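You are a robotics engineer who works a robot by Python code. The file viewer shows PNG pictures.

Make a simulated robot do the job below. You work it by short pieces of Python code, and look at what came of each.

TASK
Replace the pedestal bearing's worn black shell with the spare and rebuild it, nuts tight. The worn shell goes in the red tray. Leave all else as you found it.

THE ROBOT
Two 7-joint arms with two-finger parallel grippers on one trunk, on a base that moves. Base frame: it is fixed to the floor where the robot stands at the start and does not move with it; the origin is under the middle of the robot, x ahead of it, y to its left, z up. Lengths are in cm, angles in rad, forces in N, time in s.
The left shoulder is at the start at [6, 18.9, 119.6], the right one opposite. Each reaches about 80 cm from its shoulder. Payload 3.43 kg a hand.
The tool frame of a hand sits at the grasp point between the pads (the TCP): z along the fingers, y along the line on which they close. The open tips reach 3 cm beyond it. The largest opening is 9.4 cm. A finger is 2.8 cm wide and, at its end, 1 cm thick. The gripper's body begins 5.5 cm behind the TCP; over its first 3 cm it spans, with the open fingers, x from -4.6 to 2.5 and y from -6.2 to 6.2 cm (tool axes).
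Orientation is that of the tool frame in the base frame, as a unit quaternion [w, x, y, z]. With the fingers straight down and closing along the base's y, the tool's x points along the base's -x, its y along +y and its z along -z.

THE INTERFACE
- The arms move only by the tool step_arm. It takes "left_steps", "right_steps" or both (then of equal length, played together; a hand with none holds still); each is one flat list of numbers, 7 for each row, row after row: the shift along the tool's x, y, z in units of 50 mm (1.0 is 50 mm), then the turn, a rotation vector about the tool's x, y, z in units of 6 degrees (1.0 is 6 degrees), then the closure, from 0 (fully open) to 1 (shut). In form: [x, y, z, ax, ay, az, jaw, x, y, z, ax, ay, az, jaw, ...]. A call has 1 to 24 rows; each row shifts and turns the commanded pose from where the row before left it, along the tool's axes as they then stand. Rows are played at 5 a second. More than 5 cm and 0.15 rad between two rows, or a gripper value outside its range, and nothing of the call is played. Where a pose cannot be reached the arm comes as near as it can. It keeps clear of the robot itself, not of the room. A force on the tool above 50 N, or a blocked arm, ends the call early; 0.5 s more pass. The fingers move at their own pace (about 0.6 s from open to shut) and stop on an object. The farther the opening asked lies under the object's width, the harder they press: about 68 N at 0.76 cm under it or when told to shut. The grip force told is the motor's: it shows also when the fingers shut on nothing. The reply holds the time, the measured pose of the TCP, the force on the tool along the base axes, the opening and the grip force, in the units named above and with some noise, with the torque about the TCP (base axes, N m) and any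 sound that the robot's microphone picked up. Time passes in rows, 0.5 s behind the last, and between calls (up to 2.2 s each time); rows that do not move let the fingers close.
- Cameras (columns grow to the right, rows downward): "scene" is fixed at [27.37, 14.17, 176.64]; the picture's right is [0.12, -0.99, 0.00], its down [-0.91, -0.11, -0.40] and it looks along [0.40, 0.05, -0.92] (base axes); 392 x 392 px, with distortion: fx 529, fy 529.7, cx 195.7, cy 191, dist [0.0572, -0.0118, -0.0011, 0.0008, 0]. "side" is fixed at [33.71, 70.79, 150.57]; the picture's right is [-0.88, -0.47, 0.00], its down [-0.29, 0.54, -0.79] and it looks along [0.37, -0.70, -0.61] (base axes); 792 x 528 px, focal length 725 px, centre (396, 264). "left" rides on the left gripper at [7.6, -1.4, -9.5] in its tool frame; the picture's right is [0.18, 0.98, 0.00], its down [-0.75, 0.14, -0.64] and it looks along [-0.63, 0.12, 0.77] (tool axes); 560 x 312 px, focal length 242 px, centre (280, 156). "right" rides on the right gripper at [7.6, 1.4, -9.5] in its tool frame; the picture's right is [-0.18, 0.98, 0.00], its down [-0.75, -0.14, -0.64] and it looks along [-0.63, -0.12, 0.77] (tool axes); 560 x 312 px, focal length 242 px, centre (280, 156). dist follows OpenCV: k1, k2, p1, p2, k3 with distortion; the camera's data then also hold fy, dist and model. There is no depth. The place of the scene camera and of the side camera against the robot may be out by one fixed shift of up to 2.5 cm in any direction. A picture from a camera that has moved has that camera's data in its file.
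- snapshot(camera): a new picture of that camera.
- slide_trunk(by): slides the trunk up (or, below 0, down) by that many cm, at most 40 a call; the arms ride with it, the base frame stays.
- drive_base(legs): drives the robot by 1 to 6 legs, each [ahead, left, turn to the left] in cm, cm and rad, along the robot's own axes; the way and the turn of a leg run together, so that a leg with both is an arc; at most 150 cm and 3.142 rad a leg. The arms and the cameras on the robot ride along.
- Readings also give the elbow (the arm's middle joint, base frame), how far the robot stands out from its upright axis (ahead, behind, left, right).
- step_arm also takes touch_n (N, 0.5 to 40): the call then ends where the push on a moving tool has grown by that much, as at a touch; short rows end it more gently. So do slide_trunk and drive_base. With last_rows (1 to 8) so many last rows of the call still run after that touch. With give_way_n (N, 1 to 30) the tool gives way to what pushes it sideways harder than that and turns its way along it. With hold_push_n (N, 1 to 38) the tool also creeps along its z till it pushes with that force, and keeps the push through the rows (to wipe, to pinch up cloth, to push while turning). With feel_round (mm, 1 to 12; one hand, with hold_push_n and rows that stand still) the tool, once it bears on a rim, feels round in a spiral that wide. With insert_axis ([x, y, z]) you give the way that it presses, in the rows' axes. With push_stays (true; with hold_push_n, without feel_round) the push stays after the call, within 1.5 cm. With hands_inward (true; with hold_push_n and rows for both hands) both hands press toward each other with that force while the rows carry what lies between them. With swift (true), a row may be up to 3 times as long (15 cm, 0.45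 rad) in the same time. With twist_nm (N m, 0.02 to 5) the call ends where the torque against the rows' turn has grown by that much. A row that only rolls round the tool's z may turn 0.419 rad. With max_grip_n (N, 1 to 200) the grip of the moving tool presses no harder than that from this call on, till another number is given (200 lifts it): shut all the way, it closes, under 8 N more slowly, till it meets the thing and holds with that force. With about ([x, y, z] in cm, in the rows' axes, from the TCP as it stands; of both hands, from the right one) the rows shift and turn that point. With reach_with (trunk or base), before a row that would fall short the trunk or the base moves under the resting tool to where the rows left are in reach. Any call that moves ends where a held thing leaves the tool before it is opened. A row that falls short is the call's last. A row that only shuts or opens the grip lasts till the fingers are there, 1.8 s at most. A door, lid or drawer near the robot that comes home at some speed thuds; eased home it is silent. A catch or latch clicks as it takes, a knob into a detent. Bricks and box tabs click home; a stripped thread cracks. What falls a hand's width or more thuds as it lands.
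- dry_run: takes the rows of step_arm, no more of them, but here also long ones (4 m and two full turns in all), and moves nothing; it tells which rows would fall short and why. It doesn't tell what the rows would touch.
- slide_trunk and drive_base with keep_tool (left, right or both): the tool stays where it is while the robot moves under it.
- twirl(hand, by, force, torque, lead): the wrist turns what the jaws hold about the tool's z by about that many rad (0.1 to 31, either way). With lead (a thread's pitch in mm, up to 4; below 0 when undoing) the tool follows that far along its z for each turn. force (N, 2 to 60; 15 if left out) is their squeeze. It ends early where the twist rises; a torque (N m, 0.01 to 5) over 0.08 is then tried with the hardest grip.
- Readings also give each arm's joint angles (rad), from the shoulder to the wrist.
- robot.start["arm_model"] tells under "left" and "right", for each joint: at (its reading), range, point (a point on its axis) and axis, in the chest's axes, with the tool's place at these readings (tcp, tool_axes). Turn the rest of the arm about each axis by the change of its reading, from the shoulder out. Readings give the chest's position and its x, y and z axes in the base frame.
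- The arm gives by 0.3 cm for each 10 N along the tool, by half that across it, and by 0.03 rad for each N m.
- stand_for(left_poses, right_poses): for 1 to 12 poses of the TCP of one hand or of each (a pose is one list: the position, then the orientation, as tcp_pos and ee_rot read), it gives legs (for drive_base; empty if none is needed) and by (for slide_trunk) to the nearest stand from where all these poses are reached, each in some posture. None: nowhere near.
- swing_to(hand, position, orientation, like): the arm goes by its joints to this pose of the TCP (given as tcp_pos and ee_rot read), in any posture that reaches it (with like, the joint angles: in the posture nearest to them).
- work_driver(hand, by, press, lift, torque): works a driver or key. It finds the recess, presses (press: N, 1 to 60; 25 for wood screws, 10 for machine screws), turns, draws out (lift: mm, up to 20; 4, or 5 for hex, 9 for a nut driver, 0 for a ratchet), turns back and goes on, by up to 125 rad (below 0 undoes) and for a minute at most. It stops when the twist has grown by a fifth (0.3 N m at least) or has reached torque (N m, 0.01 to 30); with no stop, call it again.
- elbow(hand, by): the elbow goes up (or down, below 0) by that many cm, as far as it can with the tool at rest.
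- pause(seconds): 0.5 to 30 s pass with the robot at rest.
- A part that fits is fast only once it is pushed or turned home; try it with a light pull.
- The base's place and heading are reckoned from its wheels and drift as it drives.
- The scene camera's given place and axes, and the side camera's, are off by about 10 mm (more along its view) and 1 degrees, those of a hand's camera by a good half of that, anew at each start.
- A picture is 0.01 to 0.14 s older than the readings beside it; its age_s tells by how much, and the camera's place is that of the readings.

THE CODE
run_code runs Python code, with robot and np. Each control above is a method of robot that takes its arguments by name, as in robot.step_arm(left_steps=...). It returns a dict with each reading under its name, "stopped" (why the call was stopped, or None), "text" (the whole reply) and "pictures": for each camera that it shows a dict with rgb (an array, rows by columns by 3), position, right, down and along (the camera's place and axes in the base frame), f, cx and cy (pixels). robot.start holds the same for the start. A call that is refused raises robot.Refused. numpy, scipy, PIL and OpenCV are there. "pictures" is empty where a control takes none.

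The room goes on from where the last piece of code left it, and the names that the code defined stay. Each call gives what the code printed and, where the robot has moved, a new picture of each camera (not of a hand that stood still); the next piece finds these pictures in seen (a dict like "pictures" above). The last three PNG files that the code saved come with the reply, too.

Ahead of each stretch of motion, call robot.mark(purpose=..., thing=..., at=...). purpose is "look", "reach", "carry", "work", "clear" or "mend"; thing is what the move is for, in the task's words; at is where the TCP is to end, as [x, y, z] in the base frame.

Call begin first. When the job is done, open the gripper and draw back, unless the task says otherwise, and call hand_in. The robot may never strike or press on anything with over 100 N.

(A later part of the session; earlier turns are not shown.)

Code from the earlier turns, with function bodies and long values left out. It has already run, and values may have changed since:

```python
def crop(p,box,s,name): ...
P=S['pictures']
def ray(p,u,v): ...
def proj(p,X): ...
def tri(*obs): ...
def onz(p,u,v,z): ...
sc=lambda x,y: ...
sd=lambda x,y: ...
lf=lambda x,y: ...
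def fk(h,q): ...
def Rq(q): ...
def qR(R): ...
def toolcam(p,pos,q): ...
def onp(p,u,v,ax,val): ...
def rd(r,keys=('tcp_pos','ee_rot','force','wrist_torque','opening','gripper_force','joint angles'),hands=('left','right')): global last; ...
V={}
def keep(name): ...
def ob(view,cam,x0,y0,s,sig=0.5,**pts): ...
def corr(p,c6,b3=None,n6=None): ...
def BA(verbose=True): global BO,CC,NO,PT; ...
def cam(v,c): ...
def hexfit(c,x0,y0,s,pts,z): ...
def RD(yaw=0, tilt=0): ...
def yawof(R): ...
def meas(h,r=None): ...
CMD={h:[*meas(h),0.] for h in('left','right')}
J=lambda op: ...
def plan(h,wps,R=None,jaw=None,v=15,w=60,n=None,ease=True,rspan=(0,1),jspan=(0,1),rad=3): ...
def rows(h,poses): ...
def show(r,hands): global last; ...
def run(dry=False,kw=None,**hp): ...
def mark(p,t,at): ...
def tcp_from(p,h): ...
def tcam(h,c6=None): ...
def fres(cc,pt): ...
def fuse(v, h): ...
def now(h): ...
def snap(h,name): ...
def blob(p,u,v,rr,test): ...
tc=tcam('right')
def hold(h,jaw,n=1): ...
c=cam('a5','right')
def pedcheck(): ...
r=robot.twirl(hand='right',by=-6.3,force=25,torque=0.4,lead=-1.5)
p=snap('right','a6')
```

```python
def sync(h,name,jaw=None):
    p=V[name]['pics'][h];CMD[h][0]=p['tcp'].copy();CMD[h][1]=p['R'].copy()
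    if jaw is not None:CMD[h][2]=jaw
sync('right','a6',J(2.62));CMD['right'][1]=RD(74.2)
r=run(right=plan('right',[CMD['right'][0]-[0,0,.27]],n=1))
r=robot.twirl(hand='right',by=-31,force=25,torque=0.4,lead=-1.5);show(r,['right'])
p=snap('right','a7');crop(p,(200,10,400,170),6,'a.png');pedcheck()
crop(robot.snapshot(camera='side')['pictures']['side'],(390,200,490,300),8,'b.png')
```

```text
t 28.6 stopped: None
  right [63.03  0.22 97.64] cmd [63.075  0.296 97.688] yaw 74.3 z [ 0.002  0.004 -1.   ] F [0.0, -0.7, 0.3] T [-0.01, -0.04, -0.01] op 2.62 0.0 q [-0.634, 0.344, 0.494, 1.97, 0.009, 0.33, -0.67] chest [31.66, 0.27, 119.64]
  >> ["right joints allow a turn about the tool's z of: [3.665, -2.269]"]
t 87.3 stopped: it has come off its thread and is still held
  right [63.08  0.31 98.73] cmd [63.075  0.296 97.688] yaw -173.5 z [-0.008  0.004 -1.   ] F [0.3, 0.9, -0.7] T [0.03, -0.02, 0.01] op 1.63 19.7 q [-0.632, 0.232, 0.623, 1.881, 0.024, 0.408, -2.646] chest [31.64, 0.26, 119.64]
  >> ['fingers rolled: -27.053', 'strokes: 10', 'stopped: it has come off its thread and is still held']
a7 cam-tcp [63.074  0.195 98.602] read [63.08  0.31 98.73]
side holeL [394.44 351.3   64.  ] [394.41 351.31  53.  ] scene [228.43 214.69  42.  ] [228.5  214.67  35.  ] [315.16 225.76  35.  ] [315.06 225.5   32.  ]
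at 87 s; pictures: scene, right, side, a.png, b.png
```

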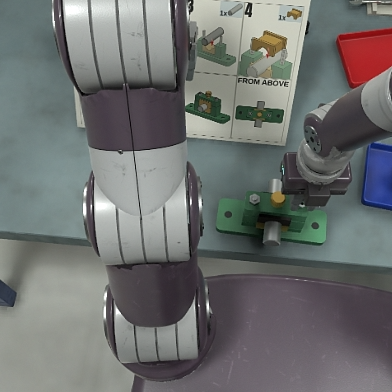

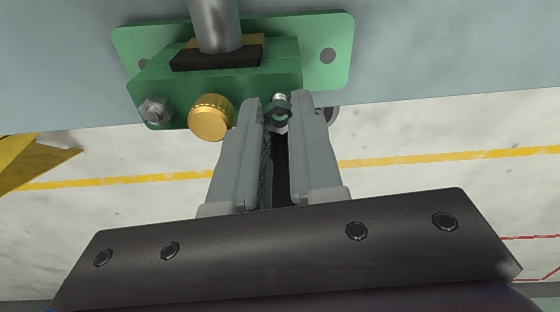

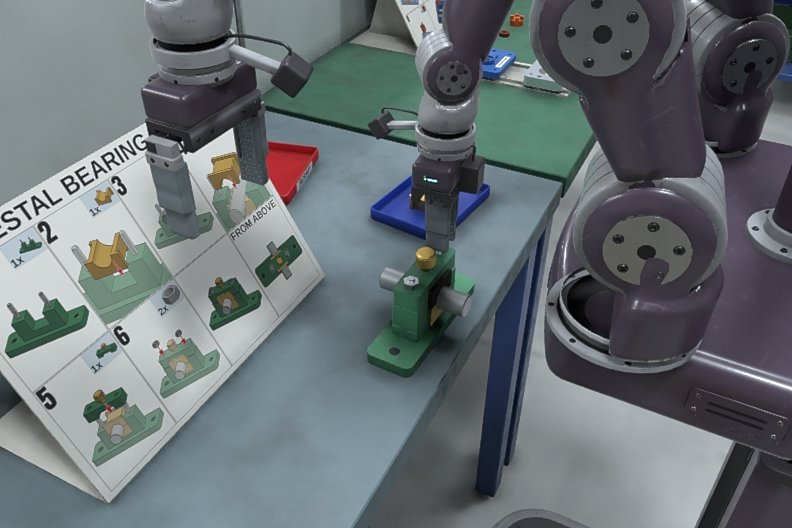

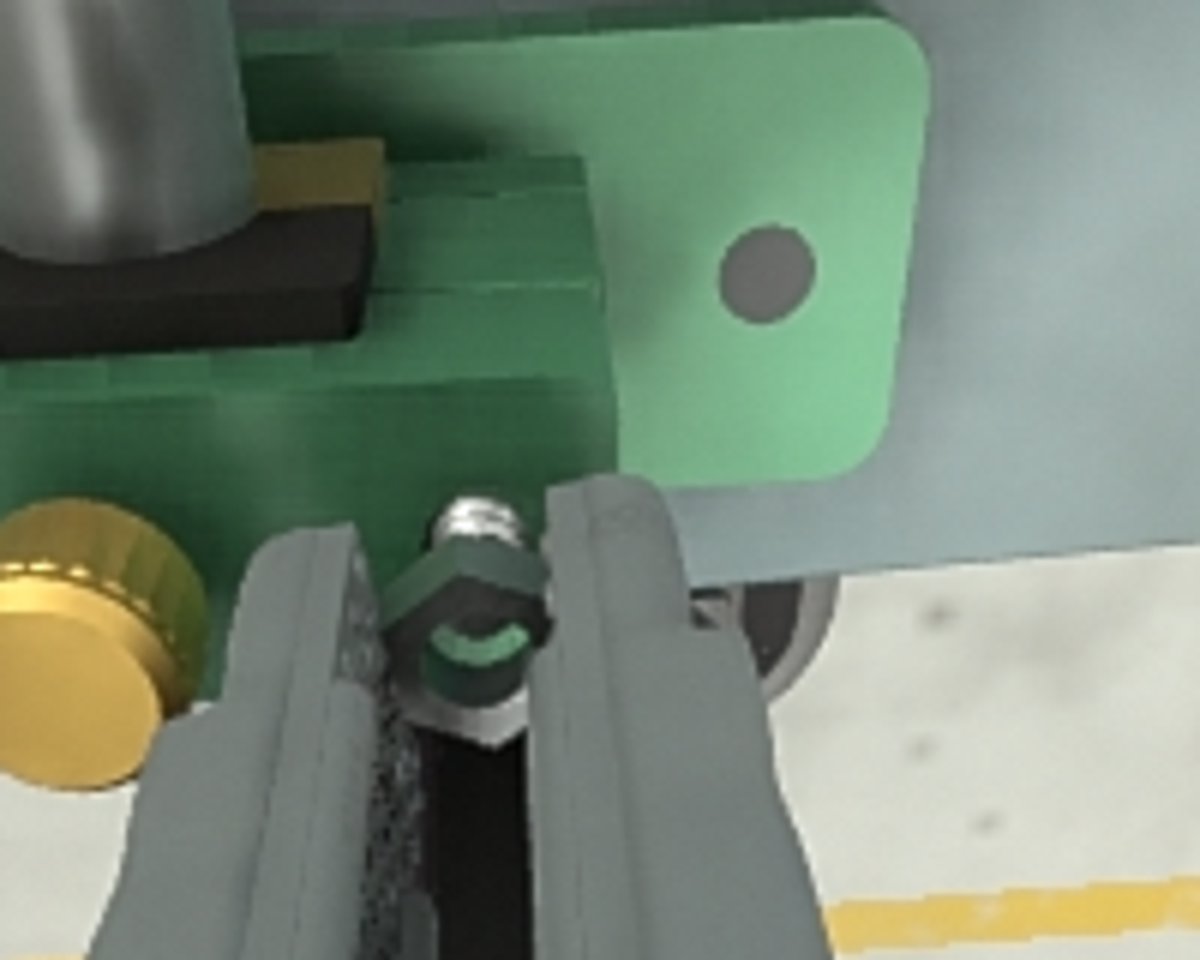

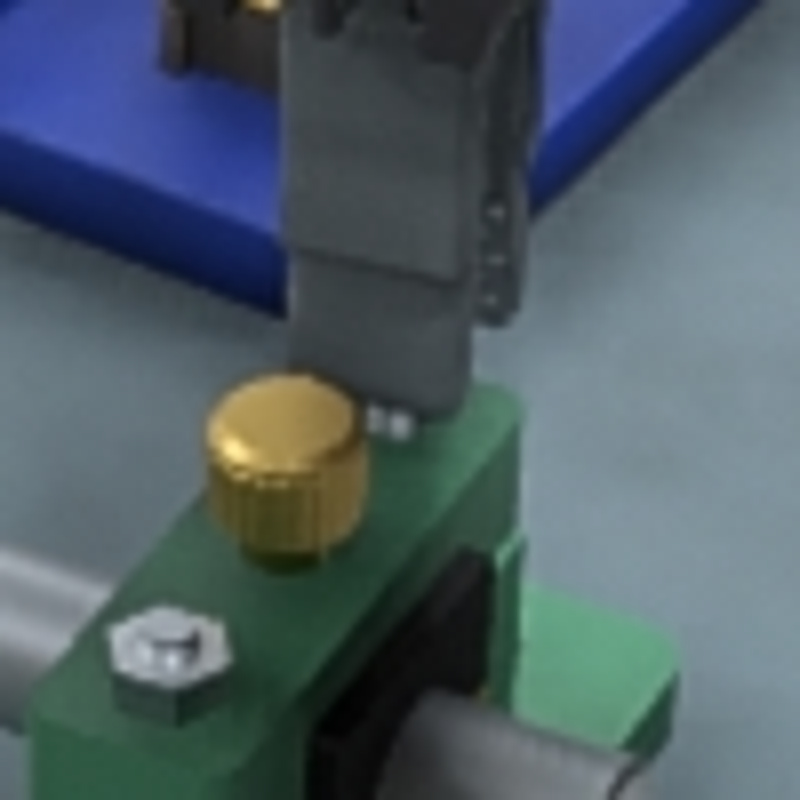

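```python
crop(p,(120,40,350,150),6,'a.png')
sync('right','a7',1.0)
N1=np.array([72.5,-6.5,0])
mark('carry','right nut',[72.5,-6.5,88.4])
p0=CMD['right'][0]
r=run(right=plan('right',[p0+[0,0,3.0],[70.5,-5.2,100.5],N1+[0,0,95],N1+[0,0,89.3]],RD(150),v=9,rspan=(.12,.9),rad=2))
r=run(right=plan('right',[N1+[0,0,87.9]],n=9,ease=False),kw=dict(touch_n=3))
p=snap('right','b1');crop(p,(200,10,400,170),6,'b.png')
```

```text
t 90.2 stopped: None
  right [72.52 -6.43 89.3 ] cmd [72.5 -6.5 89.3] yaw 150.1 z [-0.001  0.004 -1.   ] F [0.1, 0.0, 0.1] T [0.01, -0.02, 0.02] op 1.57 66.6 q [-0.335, 0.606, 0.639, 1.576, 0.009, 0.319, -2.29] chest [31.66, 0.23, 119.48]
  >> ["right joints allow a turn about the tool's z of: [5.236, -0.698]"]
t 92.5 stopped: stopped in row 9 (right hand): the force on the tool changed by as much as was asked; the commanded pose now lies on the row's line, as far along as the tool got
  right [72.41 -6.35 88.21] cmd [72.41 -6.35 88.21] yaw 150.1 z [-0.003  0.005 -1.   ] F [-0.7, 0.4, -0.2] T [-0.02, -0.01, -0.01] op 1.57 66.9 q [-0.337, 0.632, 0.648, 1.562, 0.009, 0.3, -2.288] chest [31.65, 0.23, 119.48]
  >> ["right joints allow a turn about the tool's z of: [5.236, -0.698]", "stopped in row 9 (right hand): the force on the tool changed by as much as was asked; the commanded pose now lies on the row's line, as far along as the tool got"]
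b1 cam-tcp [72.491 -6.486 88.13 ] read [72.41 -6.35 88.21]
at 92 s; pictures: scene, right, side, a.png, b.png
```

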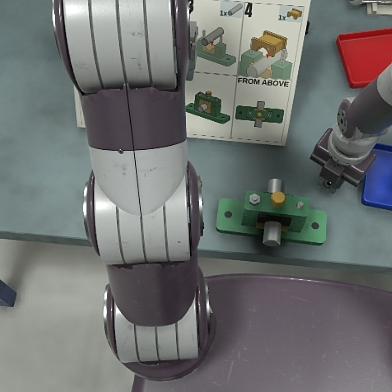

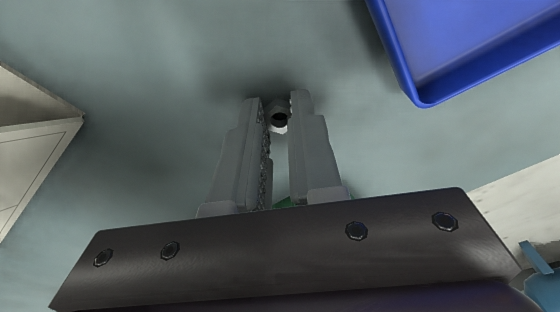

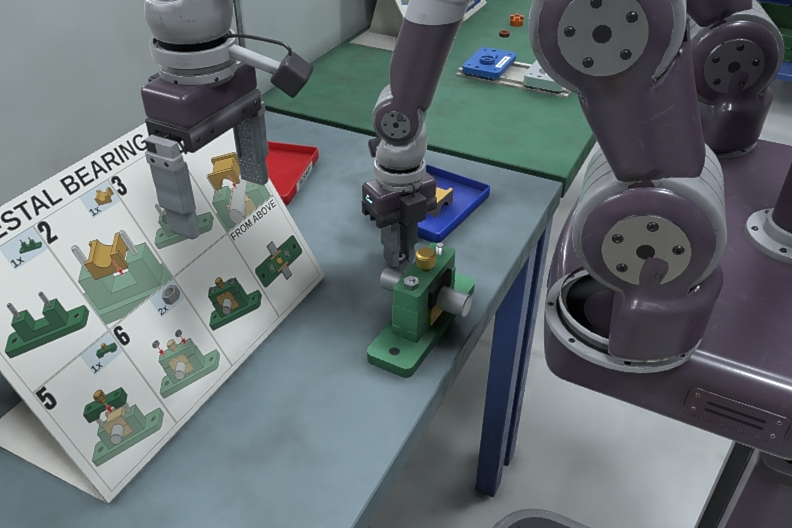

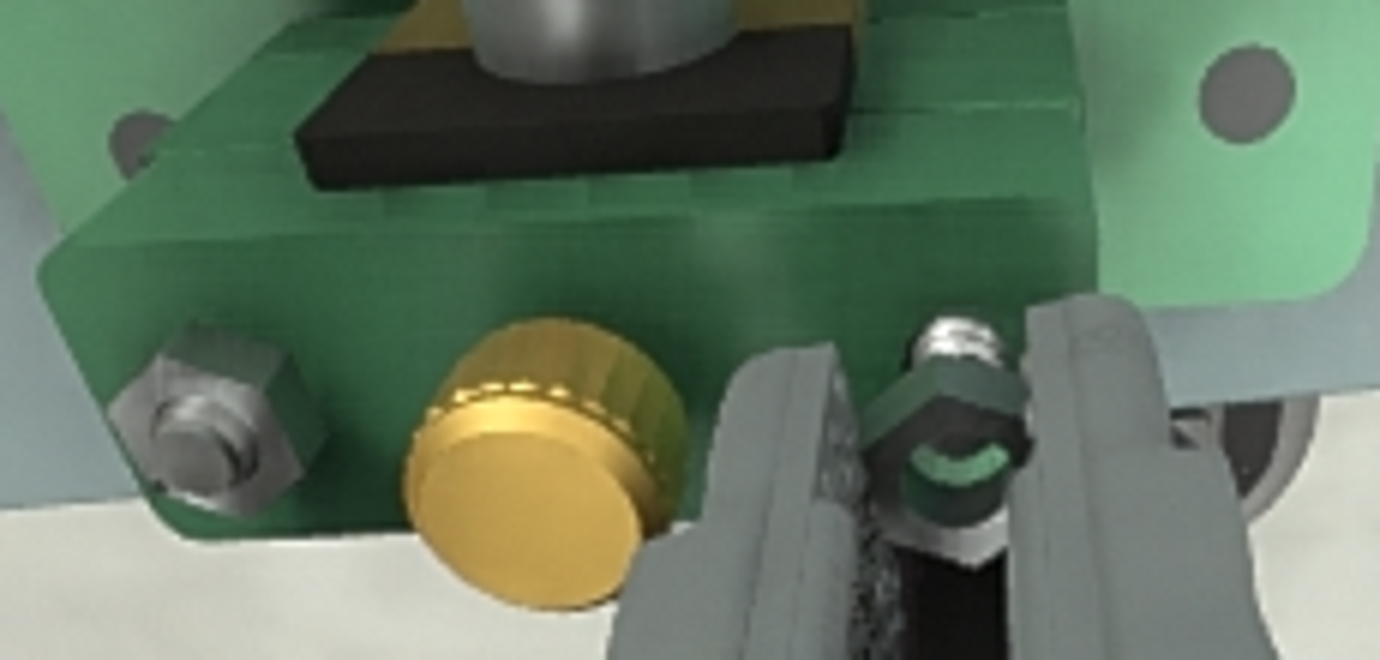

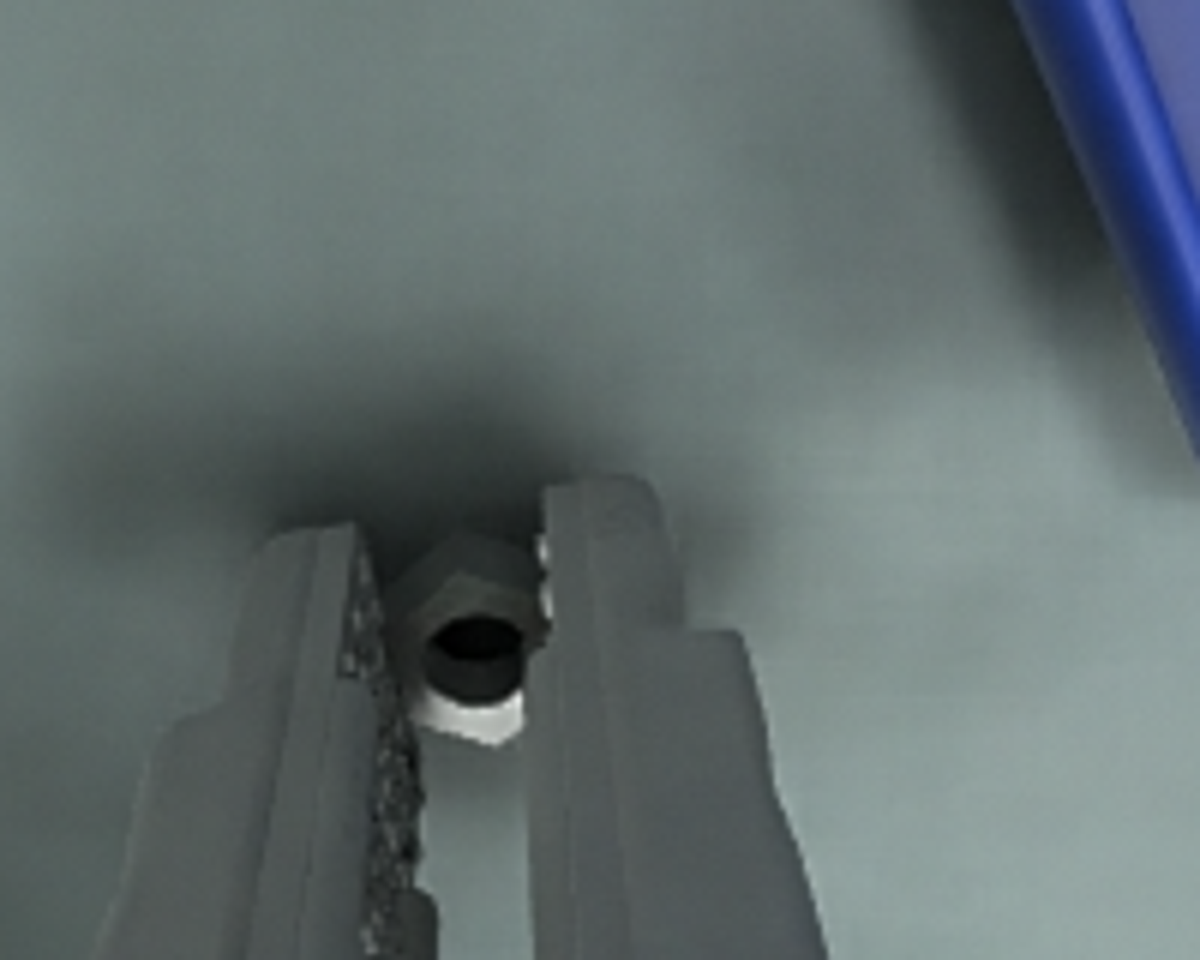

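```python
ob('a7','right',120,40,6,0.3,holeR=(1247,94),knob=(533,519),nutL=(206,437))
ob('a3','right',220,30,8,0.3,nutR=(473,718))
hb=blob(V['a3']['pics']['right'],243,26,14,lambda im:im[...,1]-im[...,0]<22);ob('a3','right',0,0,1,0.3,holeR=hb[:2])
ob('a5','right',0,0,1,0.3,holeR=(254.49,16.03))
ob('b1','right',0,0,1,1,boardR=(85,119))
BA()
sync('right','b1');CMD['right'][1]=RD(150);N1=CMD['right'][0].copy()
mark('clear','right nut',N1+[0,0,3])
r=run(right=hold('right',J(2.9),1))
p=snap('right','b2');crop(p,(200,10,400,170),6,'b.png')
NL=PT['nutL'].copy()
mark('reach','left nut',[NL[0],NL[1],97.4])
r=run(right=plan('right',[N1+[0,0,8],[69.5,-2,101.8],[NL[0],NL[1],102],[NL[0],NL[1],99.3]],RD(119.3),v=10,rspan=(.15,.9),rad=2.5))
p=snap('right','b3');c=cam('b3','right');print((proj(c,PT['nutL'])-[220,30])*8);crop(p,(220,30,380,170),8,'a.png')
```

```text
right [ 0.091  0.215  0.297 -0.009 -0.005  0.004] [0.032 0.06  0.085 0.002 0.002 0.002]
left [-0.468  0.046  0.195 -0.003 -0.007  0.   ] [0.193 0.188 0.151 0.004 0.004 0.004]
scene [ 0.564  1.116 -1.686  0.016 -0.004  0.001] [0.5   0.52  0.439 0.005 0.005 0.004]
side [ 1.535  0.064  0.987  0.003  0.002 -0.001] [0.331 0.359 0.398 0.004 0.003 0.004]
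{'s0': array([-0.523,  0.067,  0.002]), 's1': array([-0.239, -0.002,  0.   ])}
nutL [63.262  8.118 94.966] [0.034 0.046 0.095]
nutR [63.11   0.298 94.976] [0.026 0.028 0.096]
knob [63.183  4.275 96.746] [0.036 0.039 0.098]
holeL [63.322 12.218 86.63 ] [0.055 0.068 0.116]
holeR [63.049 -3.806 86.63 ] [0.026 0.026 0.115]
shaft [57.292  4.295 90.488] [0.053 0.053 0.117]
spFL [ 77.321 -18.951  87.889] [0.135 0.09  0.19 ]
spFR [ 76.604 -24.387  88.173] [0.146 0.12  0.204]
spNR [ 71.759 -23.909  88.116] [0.116 0.11  0.194]
spNL [ 72.406 -18.401  87.958] [0.107 0.081 0.18 ]
spNRb [ 71.791 -23.913  85.519] [0.131 0.124 0.23 ]
spNLb [ 72.308 -18.393  85.619] [0.111 0.086 0.197]
boardR [79.814  2.342 85.416] [0.064 0.073 0.12 ]
boardL [79.195 44.369 85.427] [0.175 0.208 0.128]
boardTR [ 95.08    2.301 111.433] [0.872 0.799 0.491]
cost 28.751743927216747 []
t 93.0 stopped: None
  right [72.36 -6.47 88.21] cmd [72.451 -6.418 88.17 ] yaw 150.1 z [-0.003  0.003 -1.   ] F [0.0, 0.0, 0.4] T [-0.01, -0.02, 0.03] op 2.87 0.0 q [-0.333, 0.63, 0.648, 1.564, 0.009, 0.302, -2.292] chest [31.65, 0.23, 119.48]
  >> ["right joints allow a turn about the tool's z of: [5.236, -0.698]"]
b2 cam-tcp [72.464 -6.5   88.216] read [72.36 -6.47 88.21]
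t 96.4 stopped: None
  right [63.42  8.24 99.43] cmd [63.262  8.118 99.3  ] yaw 119.3 z [ 0. -0. -1.] F [0.0, -0.4, 0.9] T [0.0, 0.0, -0.03] op 2.87 0.1 q [-0.805, 0.361, 0.545, 1.698, 0.0, 0.536, -1.278] chest [31.61, 0.28, 119.48]
  >> ["right joints allow a turn about the tool's z of: [4.189, -1.745]"]
b3 cam-tcp [63.437  8.203 99.377] read [63.42  8.24 99.43]
[502.854 575.68 ]
at 96 s; pictures: scene, right, side, b.png, a.png
```

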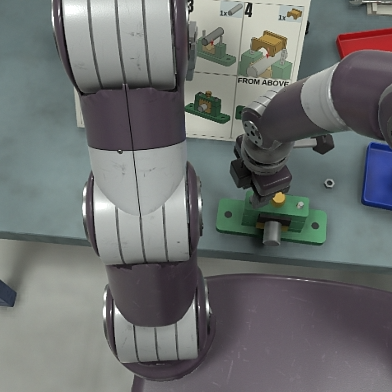

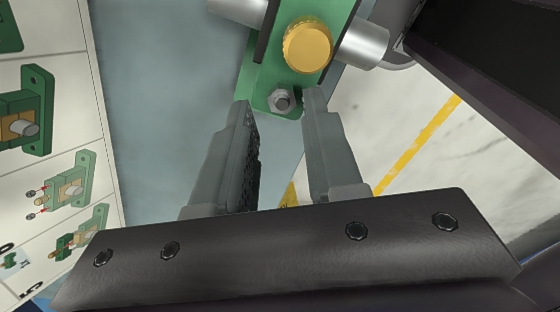

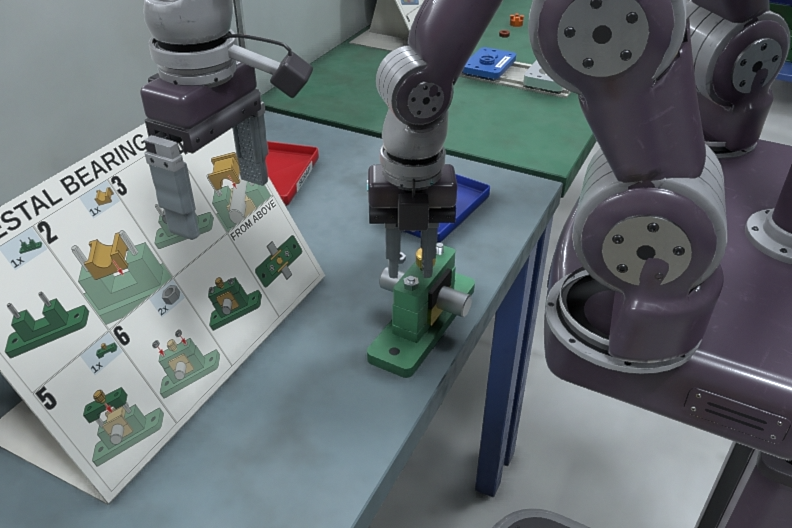

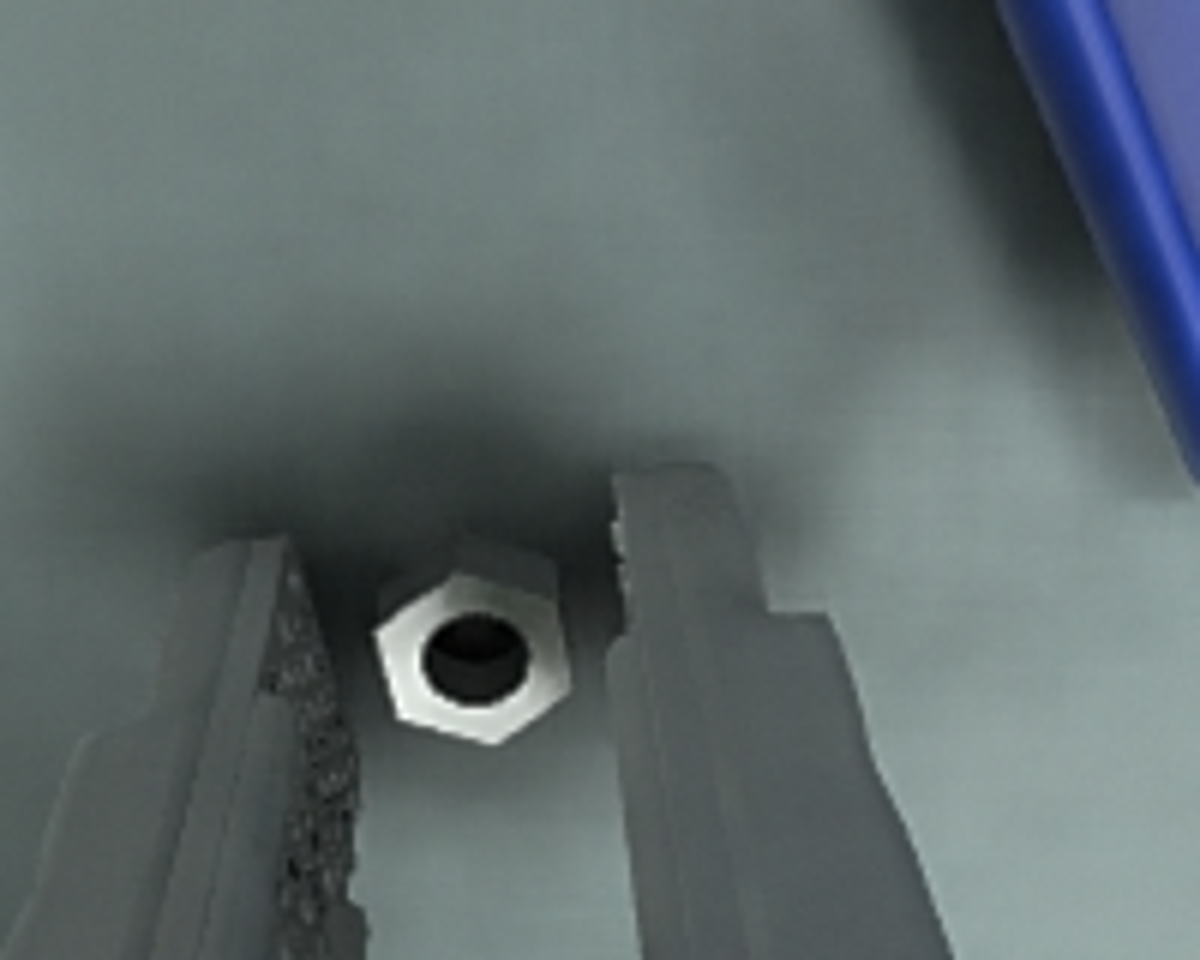

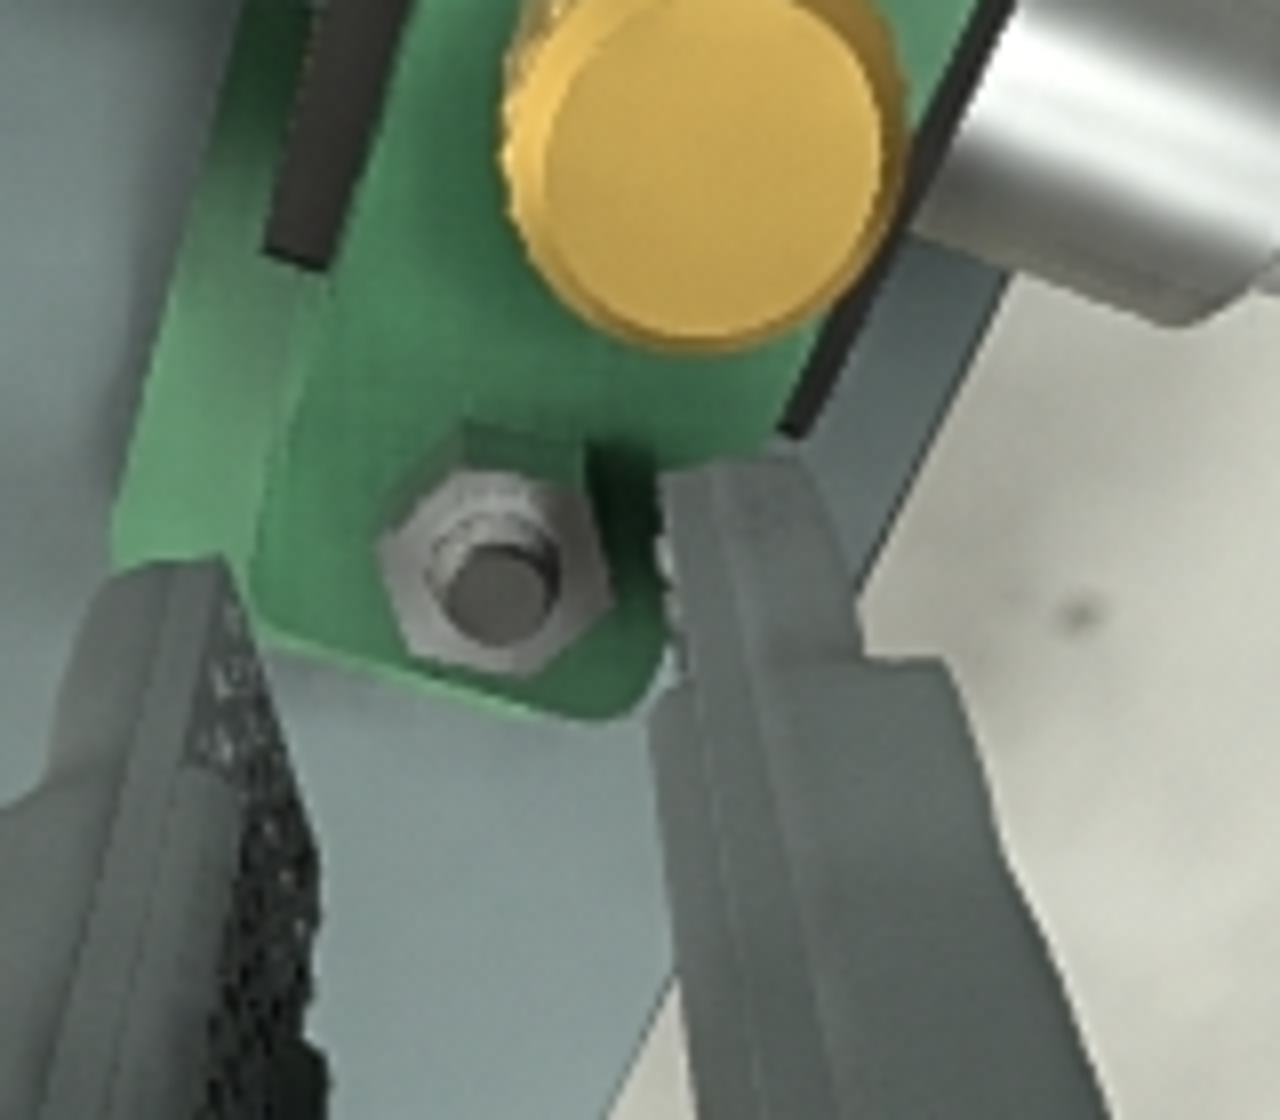

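```python
ob('b3','right',220,30,8,0.3,nutL=(498,574),knob=(712,165))
BA(False);print(PT['nutL'],PT['nutR'],PT['knob'],CC['right'])
tc=tcam('right')
for zz in(2.2,2.3):hexfit(tc,200,10,6,[(455,573),(558,600),(572,690),(495,745),(397,720),(373,633)],zz)
H=[(468,467),(590,491),(614,596),(529,677),(412,655),(378,550)]
hexfit(cam('b3','right'),220,30,8,H,PT['nutL'][2])
zz=V['b3']['pics']['right']['tcp'][2]-PT['nutL'][2];hexfit(tc,220,30,8,H,zz)
off=onz(tc,220+498/8,30+574/8,zz);Rn=V['b3']['pics']['right']['R']
CMD['right'][0]=PT['nutL']-Rn@off;print(CMD['right'][0])
NL=PT['nutL'].copy()
r=run(right=plan('right',[[NL[0],NL[1],97.4]],RD(115.5),n=6),kw=dict(touch_n=4))
p=snap('right','b4');crop(p,(200,10,400,170),6,'a.png')
```

```text
[63.276  8.12  94.961] [63.119  0.299 94.971] [63.217  4.264 96.746] [ 0.102  0.214  0.299 -0.009 -0.006  0.005]
centre [ 0.093 -0.015  2.2  ] AF 1.6986816975980492 corner deg -0.17075123249007823 [   0.347   59.893  119.52   179.465 -119.801  -60.449]
centre [ 0.032 -0.028  2.3  ] AF 1.7132893636557454 corner deg -0.1707512324900441 [   0.347   59.893  119.52   179.465 -119.801  -60.449]
centre [63.262  8.131 94.961] AF 1.6816303633265992 corner deg 4.5295122482990635 [ -57.097 -116.189 -173.023  123.851   64.188    5.466]
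centre [0.019 0.164 4.443] AF 1.6807897859166492 corner deg -5.172119678604168 [  -3.555   55.554  112.382  175.499 -124.824  -66.109]
[63.403  8.221 99.404]
t 97.9 stopped: None
  right [63.2   8.04 97.33] cmd [63.276  8.12  97.4  ] yaw 115.6 z [ 0.001  0.002 -1.   ] F [0.0, 0.0, -0.1] T [0.0, 0.0, 0.01] op 2.87 0.0 q [-0.805, 0.398, 0.571, 1.689, 0.003, 0.478, -1.213] chest [31.59, 0.3, 119.54]
  >> ["right joints allow a turn about the tool's z of: [4.189, -1.745]"]
b4 cam-tcp [63.144  7.848 97.361] read [63.2   8.04 97.33]
at 98 s; pictures: scene, right, side, a.png
```

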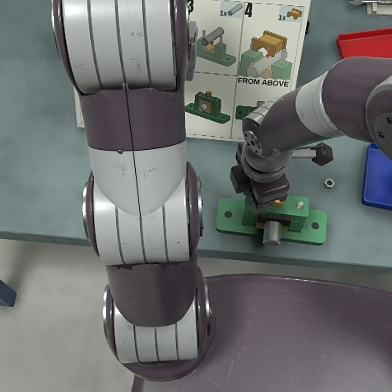

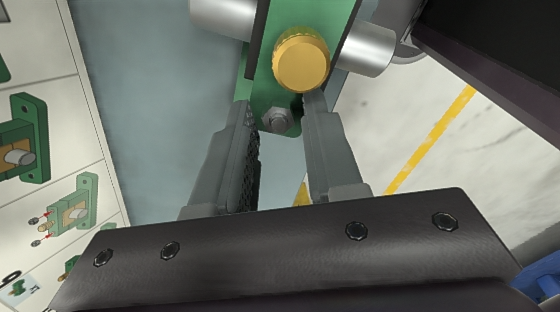

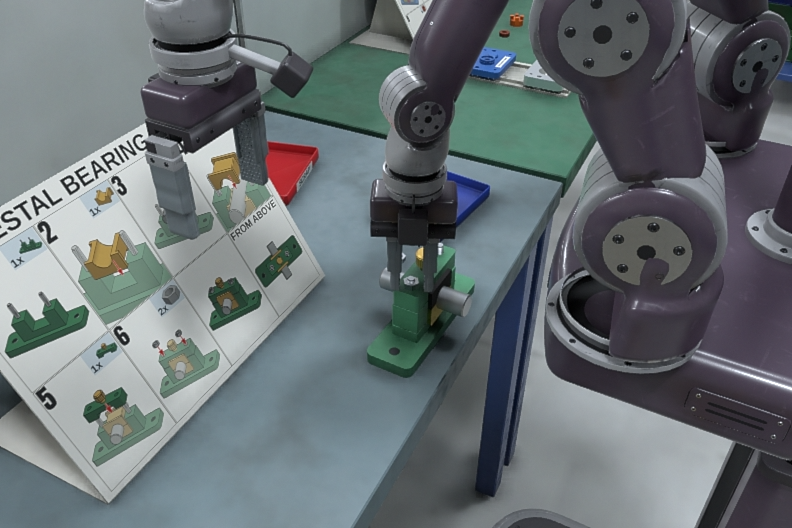

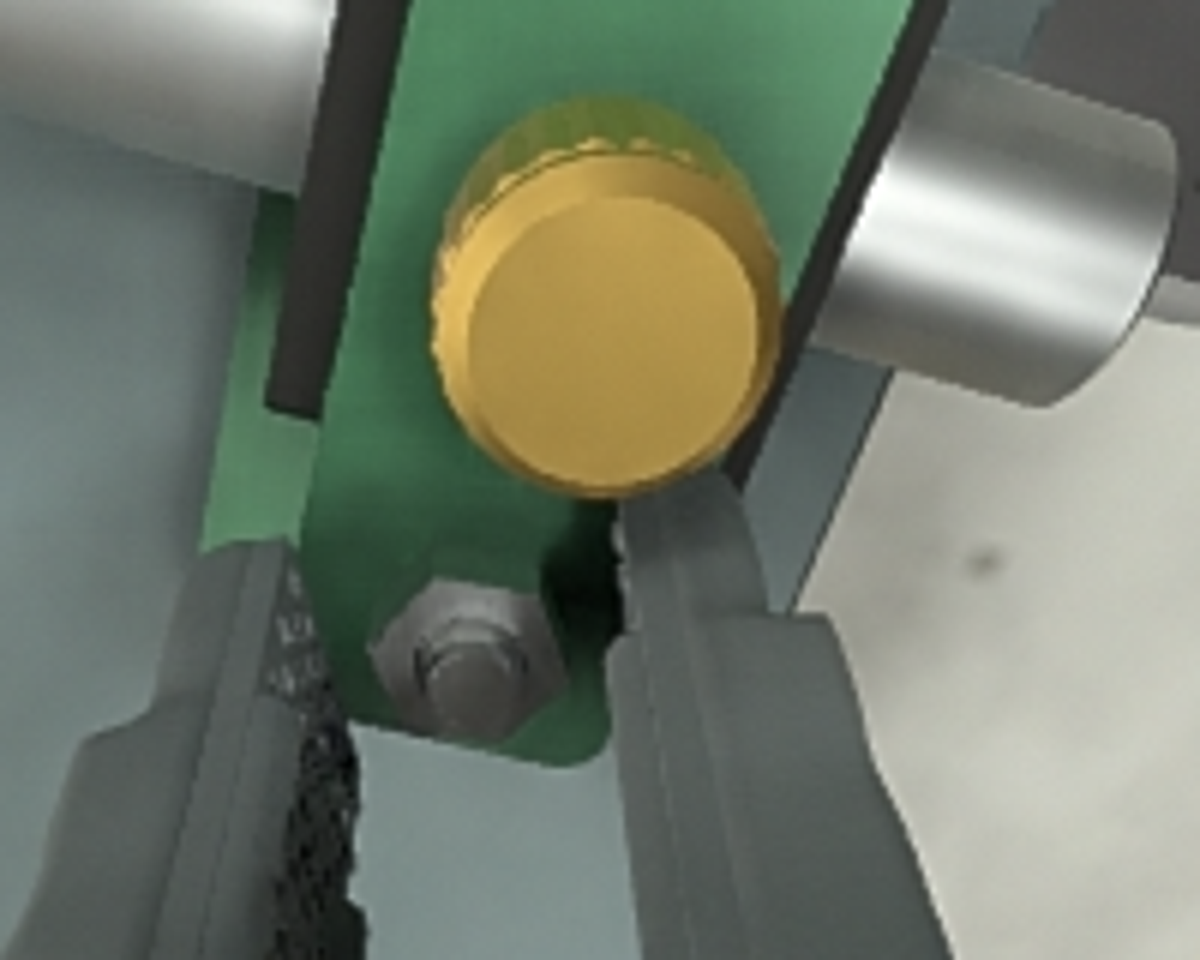

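```python
H=[(435,578),(541,594),(570,678),(502,742),(403,730),(368,652)]
hexfit(tc,200,10,6,H,2.38)
off=onz(tc,200+470/6,10+663/6,2.38);print(off)
Rn=V['b4']['pics']['right']['R'];CMD['right'][0]=NL-Rn@off;print(CMD['right'][0])
mark('work','left nut',[NL[0],NL[1],98.5])
ps=plan('right',[[NL[0],NL[1],97.36]],RD(124.5),n=2,ease=False)
r=run(right=ps+[(ps[-1][0],ps[-1][1],1.0)])
r=robot.twirl(hand='right',by=-31,force=25,torque=0.4,lead=-1.5);show(r,['right'])
p=snap('right','b5');crop(p,(200,10,400,170),6,'a.png');pedcheck()
crop(robot.snapshot(camera='side')['pictures']['side'],(370,220,470,320),8,'b.png')
```

```text
centre [-0.031 -0.091  2.38 ] AF 1.6988461517047455 corner deg -8.750388773738232 [  -7.683   52.096  110.074  171.72  -127.825  -70.899]
[-0.017 -0.086  2.38 ]
[63.205  8.063 97.34 ]
t 99.2 stopped: None
  right [63.25  7.98 97.53] cmd [63.276  8.12  97.36 ] yaw 124.3 z [-0.002  0.001 -1.   ] F [0.1, 0.4, 0.7] T [-0.02, 0.0, 0.0] op 1.59 68.3 q [-0.803, 0.401, 0.567, 1.684, 0.003, 0.489, -1.368] chest [31.59, 0.29, 119.54]
  >> ["right joints allow a turn about the tool's z of: [4.363, -1.571]"]
t 163.1 stopped: None
  right [63.25  8.07 98.09] cmd [63.276  8.12  97.36 ] yaw -162.6 z [-0.013 -0.018 -1.   ] F [-0.4, -0.1, -0.7] T [0.0, 0.02, 0.05] op 2.64 0.1 q [-0.806, 0.387, 0.579, 1.655, -0.007, 0.541, -2.63] chest [31.59, 0.3, 119.55]
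  >> ['fingers rolled: -29.496', 'strokes: 10']
b5 cam-tcp [63.347  8.19  98.044] read [63.25  8.07 98.09]
side holeL [394.42 351.33  63.  ] [394.41 351.31  53.  ] scene [228.34 214.55  43.  ] [228.5  214.67  35.  ] [314.97 225.84  32.  ] [315.06 225.5   32.  ]
at 163 s; pictures: scene, right, side, a.png, b.png
```

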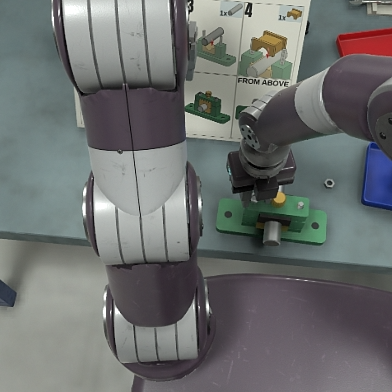

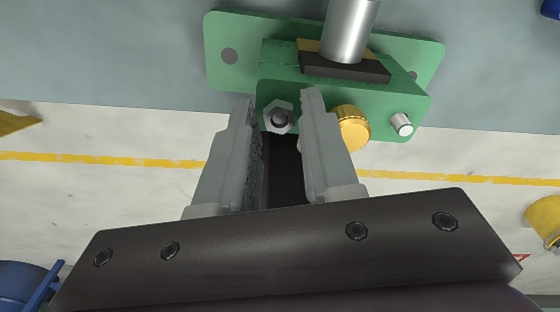

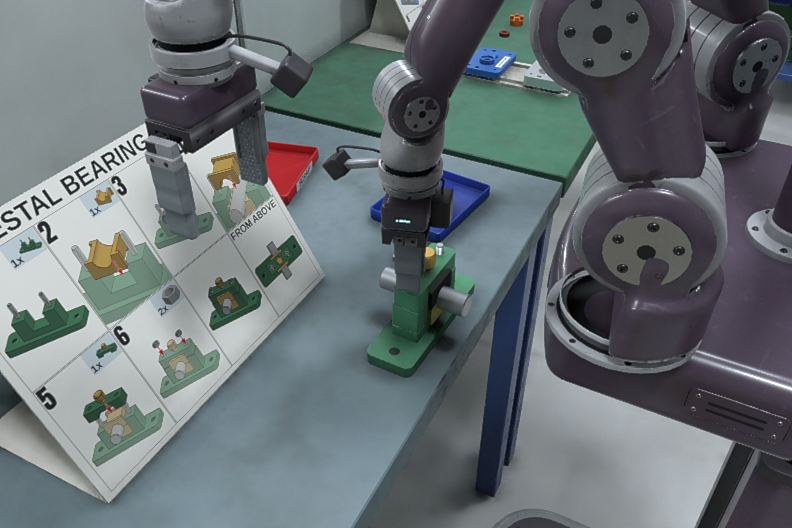

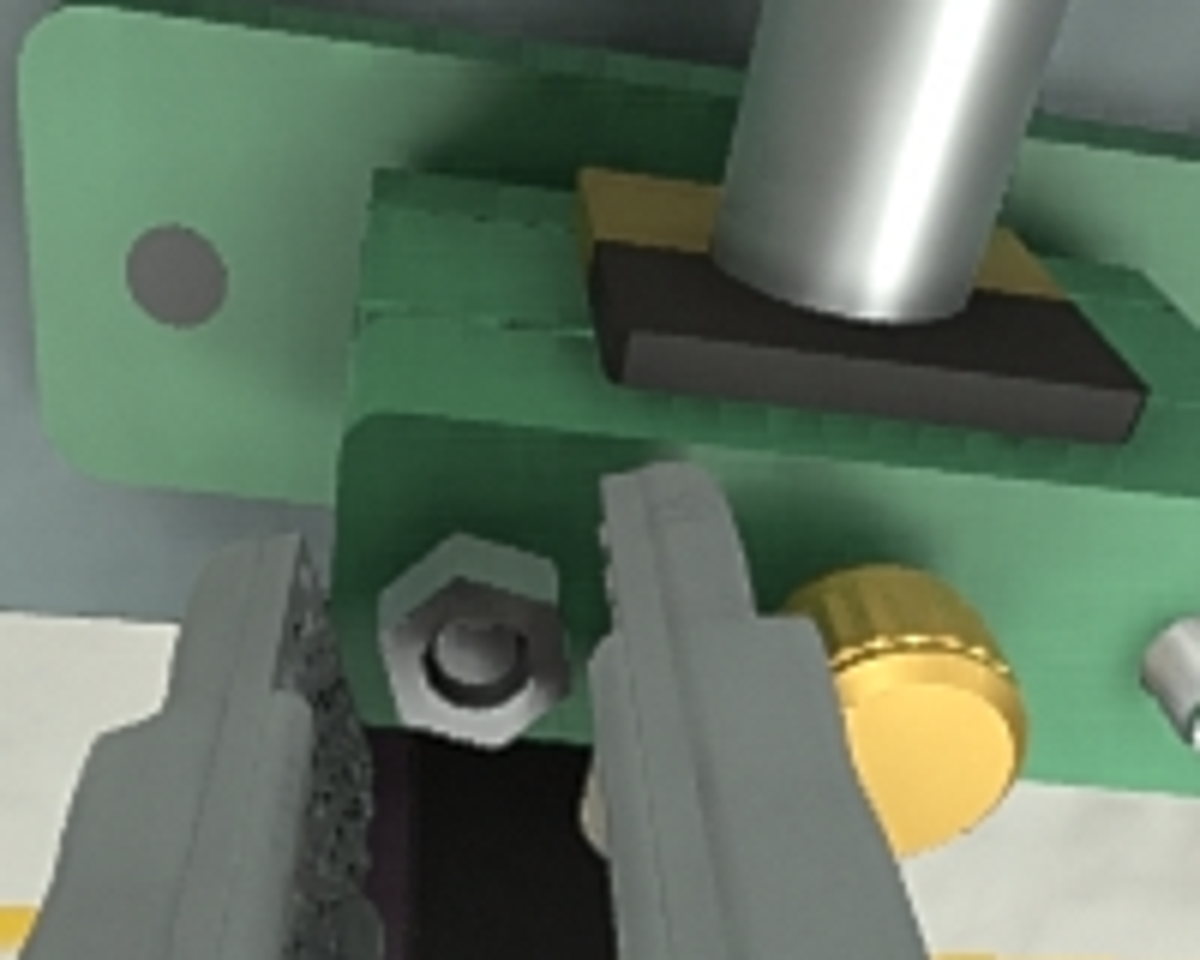

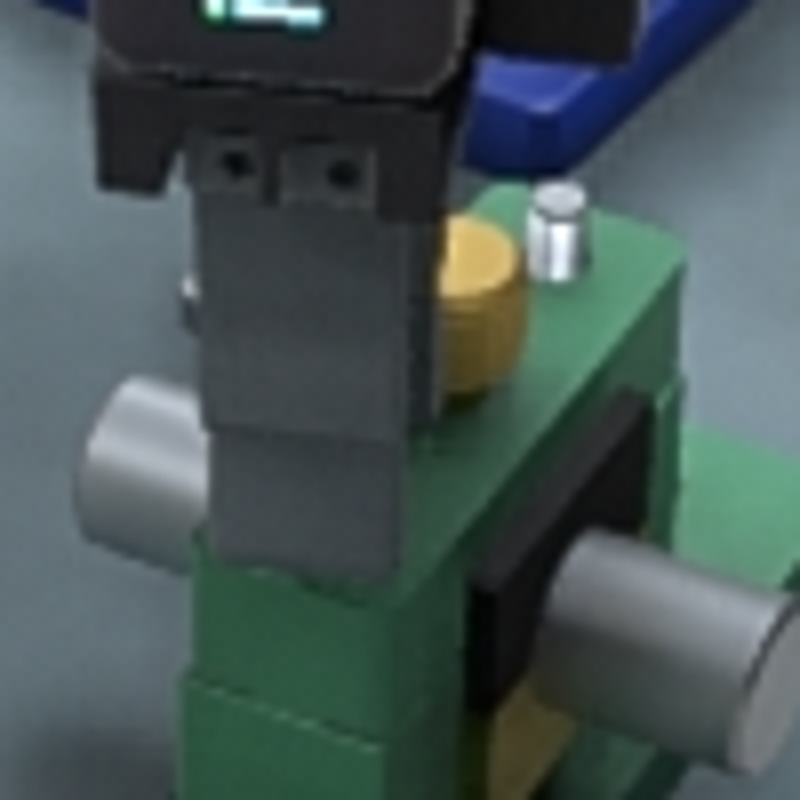

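```python
r=robot.twirl(hand='right',by=-12,force=25,torque=0.4,lead=-1.5);show(r,['right'])
p=snap('right','b6');crop(p,(200,10,440,170),5,'a.png')
crop(robot.snapshot(camera='side')['pictures']['side'],(370,220,470,320),8,'b.png')
```

```text
t 173.9 stopped: it has come off its thread and is still held
  right [63.23  8.12 98.76] cmd [63.276  8.12  97.36 ] yaw -162.5 z [-0.009 -0.018 -1.   ] F [0.2, 0.2, -0.7] T [-0.01, 0.0, 0.01] op 1.63 20.7 q [-0.808, 0.372, 0.572, 1.663, -0.01, 0.55, -2.628] chest [31.59, 0.3, 119.54]
  >> ['fingers rolled: -3.142', 'strokes: 2', 'stopped: it has come off its thread and is still held']
b6 cam-tcp [63.249  8.207 98.633] read [63.23  8.12 98.76]
at 174 s; pictures: scene, right, side, a.png, b.png
```

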